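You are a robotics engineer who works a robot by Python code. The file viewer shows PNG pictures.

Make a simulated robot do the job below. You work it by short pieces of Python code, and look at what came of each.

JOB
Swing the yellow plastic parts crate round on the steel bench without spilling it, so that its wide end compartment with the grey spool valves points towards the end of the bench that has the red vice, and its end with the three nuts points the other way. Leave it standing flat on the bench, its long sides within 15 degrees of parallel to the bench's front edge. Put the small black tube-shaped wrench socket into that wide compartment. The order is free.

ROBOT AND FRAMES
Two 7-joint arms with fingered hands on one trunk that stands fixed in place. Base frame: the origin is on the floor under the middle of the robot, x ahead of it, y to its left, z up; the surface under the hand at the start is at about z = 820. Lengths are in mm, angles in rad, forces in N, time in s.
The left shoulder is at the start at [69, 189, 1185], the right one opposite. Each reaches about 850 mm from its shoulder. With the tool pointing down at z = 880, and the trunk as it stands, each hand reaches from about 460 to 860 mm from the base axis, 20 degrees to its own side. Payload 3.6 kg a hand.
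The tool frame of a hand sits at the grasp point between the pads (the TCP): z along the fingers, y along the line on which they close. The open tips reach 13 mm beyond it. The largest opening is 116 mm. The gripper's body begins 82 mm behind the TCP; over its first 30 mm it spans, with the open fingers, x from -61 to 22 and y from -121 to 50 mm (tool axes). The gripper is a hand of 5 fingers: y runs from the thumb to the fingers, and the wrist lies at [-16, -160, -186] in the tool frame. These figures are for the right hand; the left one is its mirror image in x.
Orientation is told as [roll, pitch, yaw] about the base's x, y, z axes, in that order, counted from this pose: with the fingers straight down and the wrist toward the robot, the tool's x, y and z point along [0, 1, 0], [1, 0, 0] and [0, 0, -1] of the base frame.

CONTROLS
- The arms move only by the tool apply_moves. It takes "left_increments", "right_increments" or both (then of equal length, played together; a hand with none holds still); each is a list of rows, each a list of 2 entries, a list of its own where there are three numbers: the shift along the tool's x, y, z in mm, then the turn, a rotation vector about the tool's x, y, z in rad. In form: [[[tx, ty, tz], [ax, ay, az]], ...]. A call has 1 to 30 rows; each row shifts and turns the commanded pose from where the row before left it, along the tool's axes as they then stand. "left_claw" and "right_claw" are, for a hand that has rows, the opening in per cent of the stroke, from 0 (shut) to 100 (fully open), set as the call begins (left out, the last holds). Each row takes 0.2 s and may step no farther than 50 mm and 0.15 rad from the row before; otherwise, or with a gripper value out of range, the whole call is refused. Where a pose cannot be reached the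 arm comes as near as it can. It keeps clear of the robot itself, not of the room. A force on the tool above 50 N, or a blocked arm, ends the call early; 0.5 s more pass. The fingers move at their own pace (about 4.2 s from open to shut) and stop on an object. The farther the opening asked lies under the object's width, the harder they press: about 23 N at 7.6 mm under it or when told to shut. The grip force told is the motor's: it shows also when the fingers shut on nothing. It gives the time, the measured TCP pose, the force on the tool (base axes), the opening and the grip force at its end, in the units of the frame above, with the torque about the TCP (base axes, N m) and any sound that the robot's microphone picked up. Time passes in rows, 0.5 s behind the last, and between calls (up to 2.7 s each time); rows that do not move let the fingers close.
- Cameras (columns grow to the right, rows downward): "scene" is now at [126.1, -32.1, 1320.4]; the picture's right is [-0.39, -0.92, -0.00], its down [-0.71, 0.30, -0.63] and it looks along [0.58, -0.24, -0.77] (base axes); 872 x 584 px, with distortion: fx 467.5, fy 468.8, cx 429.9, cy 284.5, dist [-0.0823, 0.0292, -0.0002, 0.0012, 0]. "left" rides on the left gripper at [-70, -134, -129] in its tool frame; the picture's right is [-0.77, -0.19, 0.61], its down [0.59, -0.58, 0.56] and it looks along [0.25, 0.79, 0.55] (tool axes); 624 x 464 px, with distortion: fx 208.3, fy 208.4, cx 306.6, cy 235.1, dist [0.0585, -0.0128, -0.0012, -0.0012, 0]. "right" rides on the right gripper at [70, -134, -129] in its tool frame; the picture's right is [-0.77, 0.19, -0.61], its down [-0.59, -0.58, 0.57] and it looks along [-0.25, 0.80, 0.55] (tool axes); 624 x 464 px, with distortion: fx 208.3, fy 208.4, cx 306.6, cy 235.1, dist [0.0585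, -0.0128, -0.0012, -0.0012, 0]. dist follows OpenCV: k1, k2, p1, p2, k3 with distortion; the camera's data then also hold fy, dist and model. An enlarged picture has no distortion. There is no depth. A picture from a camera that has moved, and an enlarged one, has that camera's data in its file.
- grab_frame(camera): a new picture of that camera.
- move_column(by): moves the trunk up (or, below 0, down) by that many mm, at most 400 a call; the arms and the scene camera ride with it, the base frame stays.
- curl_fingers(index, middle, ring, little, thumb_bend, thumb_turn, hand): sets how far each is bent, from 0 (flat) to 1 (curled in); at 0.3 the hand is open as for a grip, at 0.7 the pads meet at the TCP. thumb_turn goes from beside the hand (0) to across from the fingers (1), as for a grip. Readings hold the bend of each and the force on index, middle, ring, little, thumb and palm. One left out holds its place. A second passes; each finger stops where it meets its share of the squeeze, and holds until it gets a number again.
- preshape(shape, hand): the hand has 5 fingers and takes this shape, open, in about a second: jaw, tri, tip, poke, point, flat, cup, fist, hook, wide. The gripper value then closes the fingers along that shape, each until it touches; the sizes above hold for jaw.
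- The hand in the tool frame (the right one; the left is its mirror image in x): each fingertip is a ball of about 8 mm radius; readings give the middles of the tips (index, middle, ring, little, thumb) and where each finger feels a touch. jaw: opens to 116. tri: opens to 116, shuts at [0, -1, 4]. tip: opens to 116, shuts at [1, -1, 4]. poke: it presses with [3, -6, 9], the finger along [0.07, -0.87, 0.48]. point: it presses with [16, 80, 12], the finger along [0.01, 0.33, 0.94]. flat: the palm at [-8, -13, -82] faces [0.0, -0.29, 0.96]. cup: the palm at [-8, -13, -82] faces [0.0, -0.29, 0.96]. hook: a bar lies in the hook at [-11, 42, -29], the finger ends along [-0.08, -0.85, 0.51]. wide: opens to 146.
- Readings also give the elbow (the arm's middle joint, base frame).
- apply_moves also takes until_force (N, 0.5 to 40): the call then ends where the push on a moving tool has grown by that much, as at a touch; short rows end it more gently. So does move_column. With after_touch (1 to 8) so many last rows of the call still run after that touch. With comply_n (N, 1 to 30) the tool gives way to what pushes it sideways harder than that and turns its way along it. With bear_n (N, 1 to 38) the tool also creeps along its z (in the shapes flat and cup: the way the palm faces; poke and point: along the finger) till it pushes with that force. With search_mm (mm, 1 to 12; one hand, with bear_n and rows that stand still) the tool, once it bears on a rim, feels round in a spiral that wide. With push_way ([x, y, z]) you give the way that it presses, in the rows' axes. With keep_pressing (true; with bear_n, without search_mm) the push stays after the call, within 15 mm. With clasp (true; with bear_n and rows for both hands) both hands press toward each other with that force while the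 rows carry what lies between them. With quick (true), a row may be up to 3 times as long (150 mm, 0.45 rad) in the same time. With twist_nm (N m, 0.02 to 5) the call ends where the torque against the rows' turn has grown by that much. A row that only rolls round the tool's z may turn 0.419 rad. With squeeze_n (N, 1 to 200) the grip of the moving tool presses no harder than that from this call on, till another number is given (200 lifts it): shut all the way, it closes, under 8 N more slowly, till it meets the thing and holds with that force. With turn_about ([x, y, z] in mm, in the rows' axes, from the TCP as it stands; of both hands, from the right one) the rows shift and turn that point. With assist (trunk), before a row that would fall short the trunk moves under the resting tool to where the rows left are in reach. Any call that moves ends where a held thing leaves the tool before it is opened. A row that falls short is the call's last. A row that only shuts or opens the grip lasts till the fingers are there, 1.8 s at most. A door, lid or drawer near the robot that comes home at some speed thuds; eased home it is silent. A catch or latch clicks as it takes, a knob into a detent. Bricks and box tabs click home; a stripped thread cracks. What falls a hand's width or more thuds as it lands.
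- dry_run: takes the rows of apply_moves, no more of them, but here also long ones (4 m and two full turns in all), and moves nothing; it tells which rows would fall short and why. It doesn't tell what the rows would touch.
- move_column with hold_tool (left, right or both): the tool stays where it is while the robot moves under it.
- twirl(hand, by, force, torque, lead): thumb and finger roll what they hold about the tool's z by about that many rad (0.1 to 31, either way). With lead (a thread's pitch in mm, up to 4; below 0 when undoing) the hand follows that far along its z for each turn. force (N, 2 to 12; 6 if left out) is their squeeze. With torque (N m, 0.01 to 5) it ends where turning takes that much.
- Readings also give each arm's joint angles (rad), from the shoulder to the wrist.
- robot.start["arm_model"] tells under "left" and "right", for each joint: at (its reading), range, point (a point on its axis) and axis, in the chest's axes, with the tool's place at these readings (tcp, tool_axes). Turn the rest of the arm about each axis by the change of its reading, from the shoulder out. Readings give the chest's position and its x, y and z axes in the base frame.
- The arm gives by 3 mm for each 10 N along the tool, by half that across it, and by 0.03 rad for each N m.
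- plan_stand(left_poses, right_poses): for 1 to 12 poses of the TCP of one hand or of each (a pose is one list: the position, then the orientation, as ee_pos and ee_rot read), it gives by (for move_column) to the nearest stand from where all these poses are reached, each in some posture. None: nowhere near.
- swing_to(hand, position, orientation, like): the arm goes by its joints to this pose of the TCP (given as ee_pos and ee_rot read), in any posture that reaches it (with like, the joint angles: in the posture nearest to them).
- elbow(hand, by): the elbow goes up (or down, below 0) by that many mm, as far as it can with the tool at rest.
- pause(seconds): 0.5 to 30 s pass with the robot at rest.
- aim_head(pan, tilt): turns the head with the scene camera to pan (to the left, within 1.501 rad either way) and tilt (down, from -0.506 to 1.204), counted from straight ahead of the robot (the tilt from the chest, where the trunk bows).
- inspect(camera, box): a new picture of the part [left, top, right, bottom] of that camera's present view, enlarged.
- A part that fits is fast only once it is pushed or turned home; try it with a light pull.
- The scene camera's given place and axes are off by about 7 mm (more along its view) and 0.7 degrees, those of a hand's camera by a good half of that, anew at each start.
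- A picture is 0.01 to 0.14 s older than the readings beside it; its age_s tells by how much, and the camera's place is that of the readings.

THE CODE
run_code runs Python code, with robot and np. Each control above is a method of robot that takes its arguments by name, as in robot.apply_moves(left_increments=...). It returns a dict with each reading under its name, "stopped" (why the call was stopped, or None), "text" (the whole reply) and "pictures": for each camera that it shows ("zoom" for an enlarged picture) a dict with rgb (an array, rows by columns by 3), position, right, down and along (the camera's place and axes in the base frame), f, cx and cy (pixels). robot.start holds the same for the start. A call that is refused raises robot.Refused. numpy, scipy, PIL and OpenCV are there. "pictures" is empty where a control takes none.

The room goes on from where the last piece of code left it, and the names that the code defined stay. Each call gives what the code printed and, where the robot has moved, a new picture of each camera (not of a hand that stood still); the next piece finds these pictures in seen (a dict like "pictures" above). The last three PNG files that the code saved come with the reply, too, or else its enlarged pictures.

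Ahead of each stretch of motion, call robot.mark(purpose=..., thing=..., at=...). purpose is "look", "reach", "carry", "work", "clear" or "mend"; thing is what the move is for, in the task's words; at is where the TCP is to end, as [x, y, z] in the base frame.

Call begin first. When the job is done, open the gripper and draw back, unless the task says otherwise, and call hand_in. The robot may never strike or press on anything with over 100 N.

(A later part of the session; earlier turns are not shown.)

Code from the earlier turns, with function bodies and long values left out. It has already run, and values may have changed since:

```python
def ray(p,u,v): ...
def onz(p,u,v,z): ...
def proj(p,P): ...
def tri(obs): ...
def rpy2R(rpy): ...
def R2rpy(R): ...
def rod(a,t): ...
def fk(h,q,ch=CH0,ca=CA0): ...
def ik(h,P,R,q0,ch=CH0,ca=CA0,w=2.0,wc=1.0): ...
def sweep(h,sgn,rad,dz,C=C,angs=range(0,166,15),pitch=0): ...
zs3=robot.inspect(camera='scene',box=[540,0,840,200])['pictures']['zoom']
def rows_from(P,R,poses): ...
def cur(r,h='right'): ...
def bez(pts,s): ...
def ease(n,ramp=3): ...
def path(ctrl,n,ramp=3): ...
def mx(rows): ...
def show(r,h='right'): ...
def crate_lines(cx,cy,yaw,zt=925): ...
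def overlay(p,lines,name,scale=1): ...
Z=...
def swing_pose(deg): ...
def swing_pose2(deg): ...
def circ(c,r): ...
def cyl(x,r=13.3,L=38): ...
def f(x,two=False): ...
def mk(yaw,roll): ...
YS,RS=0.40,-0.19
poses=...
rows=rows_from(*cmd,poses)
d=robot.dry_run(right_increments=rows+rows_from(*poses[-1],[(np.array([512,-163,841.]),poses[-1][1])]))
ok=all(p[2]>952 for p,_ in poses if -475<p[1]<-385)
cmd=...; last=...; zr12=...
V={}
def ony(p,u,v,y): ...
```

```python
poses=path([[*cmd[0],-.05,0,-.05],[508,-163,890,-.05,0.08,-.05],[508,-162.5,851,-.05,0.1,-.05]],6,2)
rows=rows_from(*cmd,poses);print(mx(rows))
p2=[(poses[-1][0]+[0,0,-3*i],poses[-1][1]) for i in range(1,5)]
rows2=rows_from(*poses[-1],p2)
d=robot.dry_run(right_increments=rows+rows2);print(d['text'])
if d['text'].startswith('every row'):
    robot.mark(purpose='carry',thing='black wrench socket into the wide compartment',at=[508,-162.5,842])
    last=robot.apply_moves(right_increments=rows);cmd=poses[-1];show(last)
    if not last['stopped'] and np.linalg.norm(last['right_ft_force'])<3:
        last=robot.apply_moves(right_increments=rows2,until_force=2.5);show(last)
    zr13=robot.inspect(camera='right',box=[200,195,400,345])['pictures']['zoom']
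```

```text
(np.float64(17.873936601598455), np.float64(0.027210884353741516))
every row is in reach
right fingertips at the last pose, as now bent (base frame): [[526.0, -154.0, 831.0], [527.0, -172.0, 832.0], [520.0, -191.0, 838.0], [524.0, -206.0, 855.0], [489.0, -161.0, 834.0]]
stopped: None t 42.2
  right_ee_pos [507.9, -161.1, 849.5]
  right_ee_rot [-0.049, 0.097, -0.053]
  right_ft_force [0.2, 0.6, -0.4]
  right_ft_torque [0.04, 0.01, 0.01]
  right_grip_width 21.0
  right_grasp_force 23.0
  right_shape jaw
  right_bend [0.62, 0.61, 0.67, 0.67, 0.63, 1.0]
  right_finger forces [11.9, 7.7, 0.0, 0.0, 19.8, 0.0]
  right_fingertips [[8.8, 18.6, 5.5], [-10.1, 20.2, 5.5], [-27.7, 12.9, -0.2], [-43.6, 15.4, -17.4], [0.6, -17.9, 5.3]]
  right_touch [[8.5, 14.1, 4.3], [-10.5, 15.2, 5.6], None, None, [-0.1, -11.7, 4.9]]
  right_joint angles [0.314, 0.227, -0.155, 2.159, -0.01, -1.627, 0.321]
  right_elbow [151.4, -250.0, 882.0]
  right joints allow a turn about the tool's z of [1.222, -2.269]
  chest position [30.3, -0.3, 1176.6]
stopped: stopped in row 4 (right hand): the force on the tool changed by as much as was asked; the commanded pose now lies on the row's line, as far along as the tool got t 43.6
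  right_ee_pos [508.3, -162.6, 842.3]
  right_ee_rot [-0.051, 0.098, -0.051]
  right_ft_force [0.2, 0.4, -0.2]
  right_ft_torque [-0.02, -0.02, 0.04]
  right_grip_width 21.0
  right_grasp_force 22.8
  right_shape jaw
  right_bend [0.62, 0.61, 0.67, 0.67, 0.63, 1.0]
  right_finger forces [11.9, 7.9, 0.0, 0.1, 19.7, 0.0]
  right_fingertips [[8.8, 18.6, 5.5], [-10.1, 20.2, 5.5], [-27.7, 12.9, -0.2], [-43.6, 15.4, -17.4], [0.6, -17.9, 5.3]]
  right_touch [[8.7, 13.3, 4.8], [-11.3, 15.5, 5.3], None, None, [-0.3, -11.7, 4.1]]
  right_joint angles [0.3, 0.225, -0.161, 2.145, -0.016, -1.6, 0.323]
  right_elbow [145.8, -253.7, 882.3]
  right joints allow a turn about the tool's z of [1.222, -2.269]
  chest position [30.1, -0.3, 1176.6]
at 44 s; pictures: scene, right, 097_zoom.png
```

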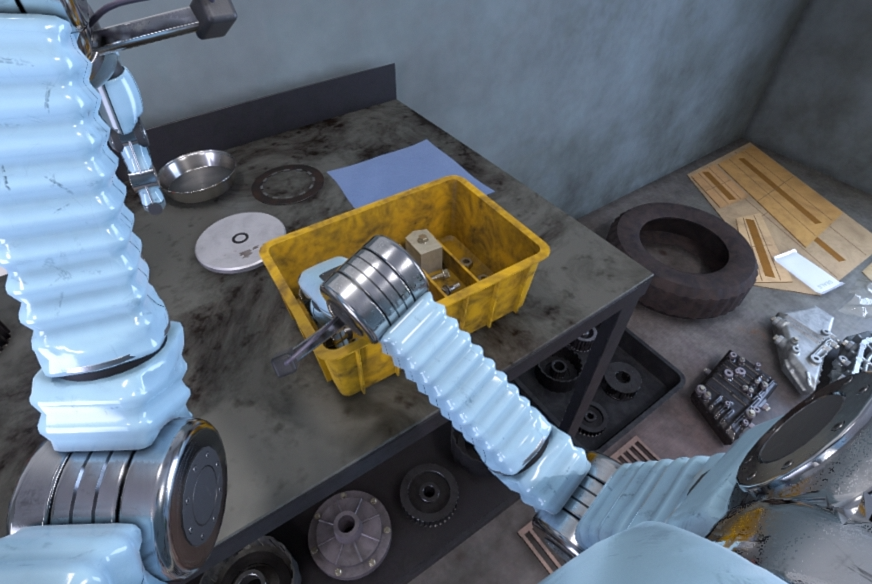

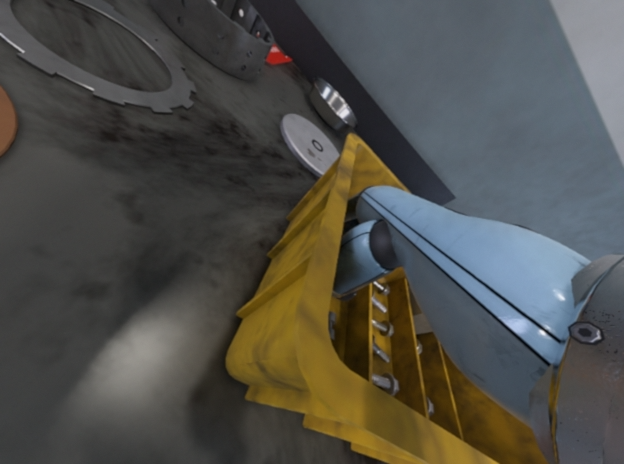

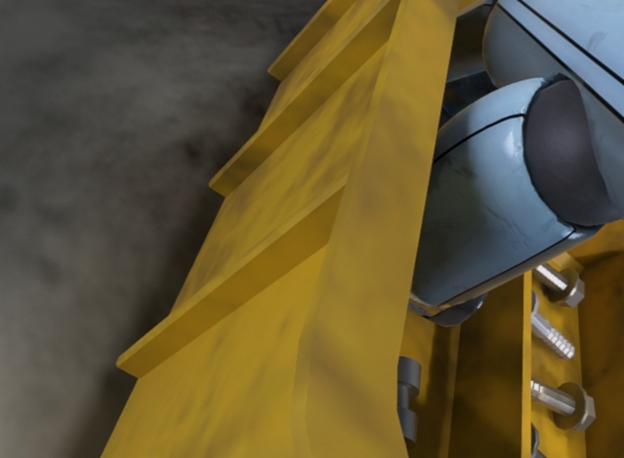

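```python
P,R=cur(last);e=last['right_ee_rot']
END=[440,-440,1090]
poses=path([[*P,*e],[508,-164,950,-.04,0.08,-.05],[510,-175,1020,0,0.03,-.05],[*END,0,0,-.1]],15,4)
rows=rows_from(P,R,poses);print(mx(rows))
if mx(rows)[0]>49:
    poses=path([[*P,*e],[508,-164,950,-.04,0.08,-.05],[510,-170,1020,0,0.03,-.05],[470,-360,1040,0,0,-.08],[*END,0,0,-.1]],15,4)
    rows=rows_from(P,R,poses);print(mx(rows))
for p,_ in poses: print(p)
d=robot.dry_run(right_increments=rows);print(d['text'])
if d['text'].startswith('every row') and mx(rows)[0]<49:
    robot.mark(purpose='clear',thing='black wrench socket',at=END)
    last=robot.apply_moves(right_increments=[Z,Z],right_claw=33);show(last)
    if not last['stopped'] and max(last['right_finger forces'])<2:
        last=robot.apply_moves(right_increments=rows);cmd=poses[-1];show(last)
    zs10=robot.inspect(camera='scene',box=[230,170,570,410])['pictures']['zoom']
    zr14=robot.inspect(camera='right',box=[0,130,320,400])['pictures']['zoom']
```

```text
(np.float64(51.60288051871321), np.float64(0.013220612180705665))
(np.float64(44.75535435701644), np.float64(0.01458734638796119))
[ 508.286 -162.682  848.029]
[ 508.254 -163.024  862.905]
[ 508.125 -164.337  885.812]
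[ 507.511 -168.765  914.912]
[ 505.833 -178.702  943.708]
[ 502.747 -195.05   968.935]
[ 498.024 -218.274  990.888]
[ 491.585 -248.117 1010.006]
[ 483.495 -283.601 1026.867]
[ 473.966 -323.024 1042.189]
[ 463.357 -363.964 1056.833]
[ 453.303 -399.522 1070.256]
[ 446.013 -422.831 1080.575]
[ 441.617 -435.599 1087.353]
[ 440. -440. 1090.]
every row is in reach
right fingertips at the last pose, as now bent (base frame): [[460.0, -432.0, 1084.0], [459.0, -451.0, 1085.0], [450.0, -468.0, 1090.0], [452.0, -485.0, 1107.0], [422.0, -436.0, 1085.0]]
stopped: None t 46.1
  right_ee_pos [507.9, -162.8, 842.0]
  right_ee_rot [-0.051, 0.098, -0.053]
  right_ft_force [0.5, 0.0, -0.2]
  right_mean force [-0.15, -0.06, 0.22]
  right_ft_torque [-0.02, -0.04, 0.01]
  right_grip_width 39.5
  right_grasp_force 0.0
  right_shape jaw
  right_bend [0.56, 0.57, 0.56, 0.57, 0.56, 1.0]
  right_finger forces [0.1, 0.0, 0.8, 0.0, 0.1, 0.0]
  right_fingertips [[9.4, 27.2, 5.0], [-9.8, 27.5, 5.2], [-26.7, 28.1, 0.1], [-42.5, 29.3, -16.0], [-0.3, -27.6, 5.3]]
  right_touch [None, None, [-21.5, 32.5, 4.7], None, None]
  right_joint angles [0.298, 0.225, -0.159, 2.147, -0.016, -1.599, 0.323]
  right_elbow [147.6, -250.2, 880.7]
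  right joints allow a turn about the tool's z of [1.222, -2.269]
  chest position [30.2, -0.3, 1176.6]
stopped: None t 49.6
  right_ee_pos [439.8, -440.5, 1090.2]
  right_ee_rot [-0.001, 0.003, -0.097]
  right_ft_force [-0.1, 0.4, -0.6]
  right_ft_torque [0.0, -0.02, 0.02]
  right_grip_width 39.5
  right_grasp_force 0.1
  right_shape jaw
  right_bend [0.56, 0.57, 0.57, 0.57, 0.56, 1.0]
  right_finger forces [0.0, 0.1, 0.0, 0.0, 0.1, 0.1]
  right_fingertips [[9.4, 27.2, 5.0], [-9.8, 27.5, 5.2], [-27.7, 26.9, -0.1], [-42.5, 29.3, -16.0], [-0.3, -27.6, 5.3]]
  right_joint angles [0.199, 1.091, 0.728, 2.1, 1.119, -1.705, 0.274]
  right_elbow [105.2, -474.6, 1051.9]
  right joints allow a turn about the tool's z of [0.873, -1.396]
  chest position [31.0, -0.3, 1176.2]
at 50 s; pictures: scene, right, 102_zoom.png, 103_zoom.png
```

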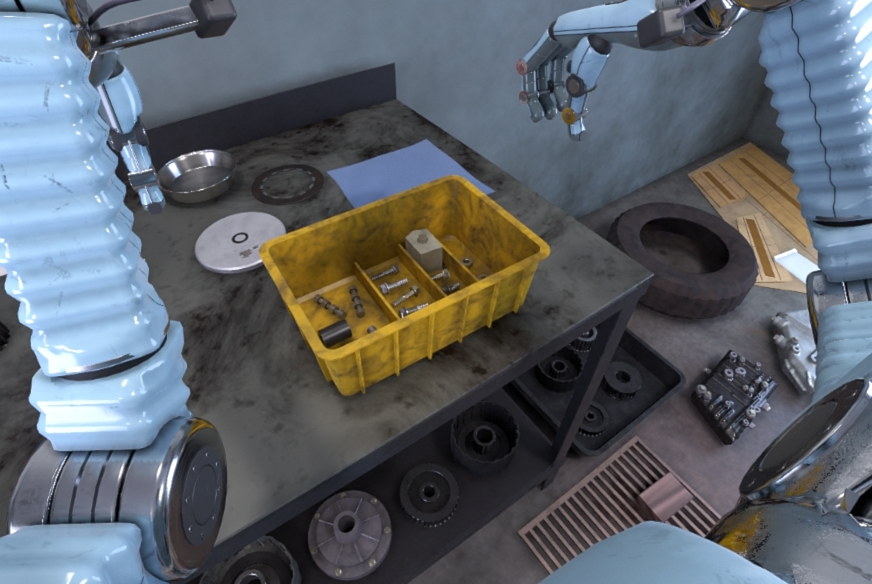

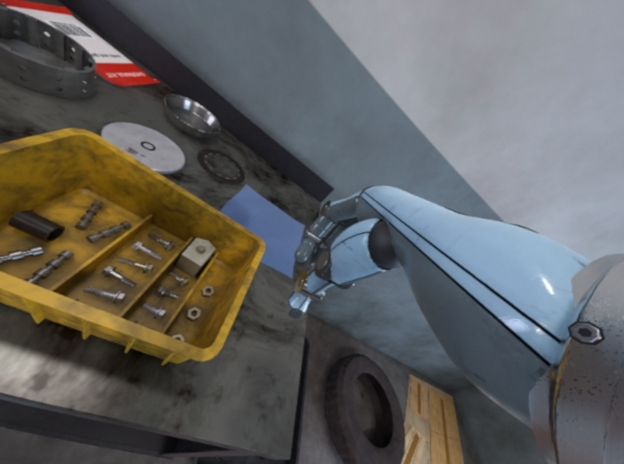

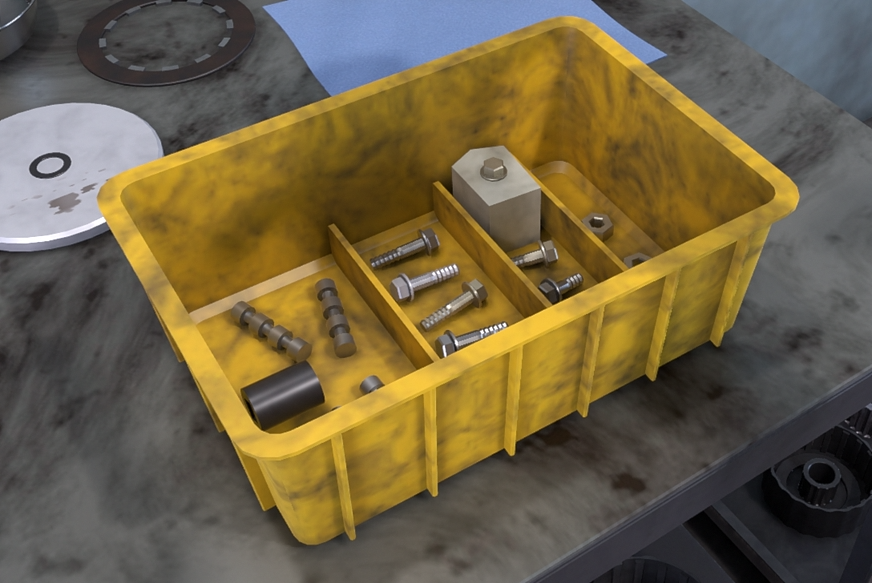

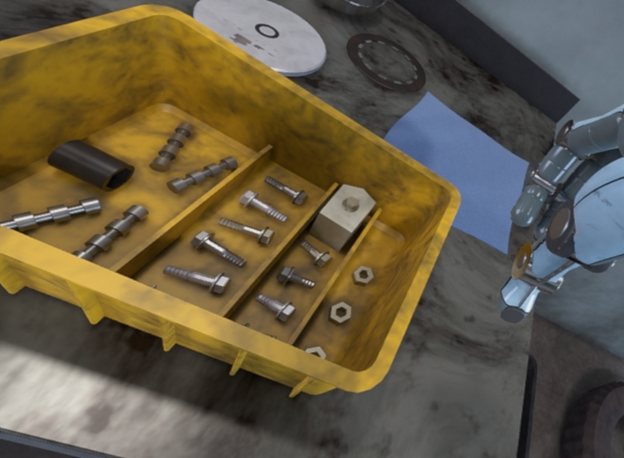

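```python
a,b=onz(zs10,351,540,822),onz(zs10,716,346,822)
c,d_=onz(zs10,531,582,820),onz(zs10,871,363,820)
ang=lambda p,q:np.degrees(np.arctan2(*(p-q)[1::-1]))
print(a,b,ang(a,b));print(c,d_,ang(c,d_));print('diff',ang(a,b)-ang(c,d_))
zl5=robot.inspect(camera='left',box=[380,200,624,464])['pictures']['zoom']
```

```text
[ 418.786 -151.958  822.   ] [ 412.023 -394.372  822.   ] 88.40191727090034
[ 348.168 -215.288  820.   ] [ 351.79  -462.334  820.   ] 90.84000952112311
diff -2.438092250222766
at 50 s; pictures: 105_zoom.png
```

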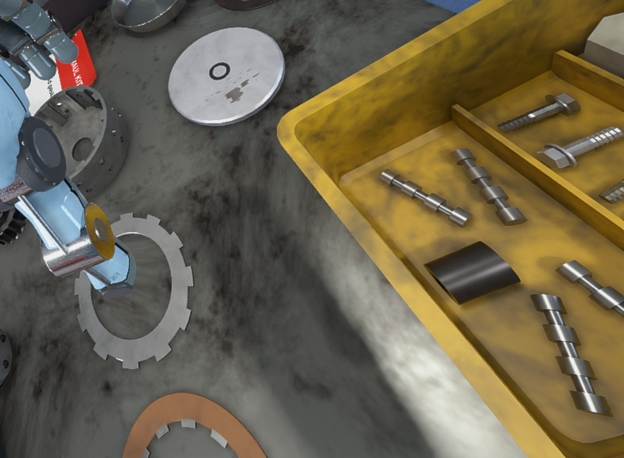

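Request:
hand_in()

```text
Handed in.
```

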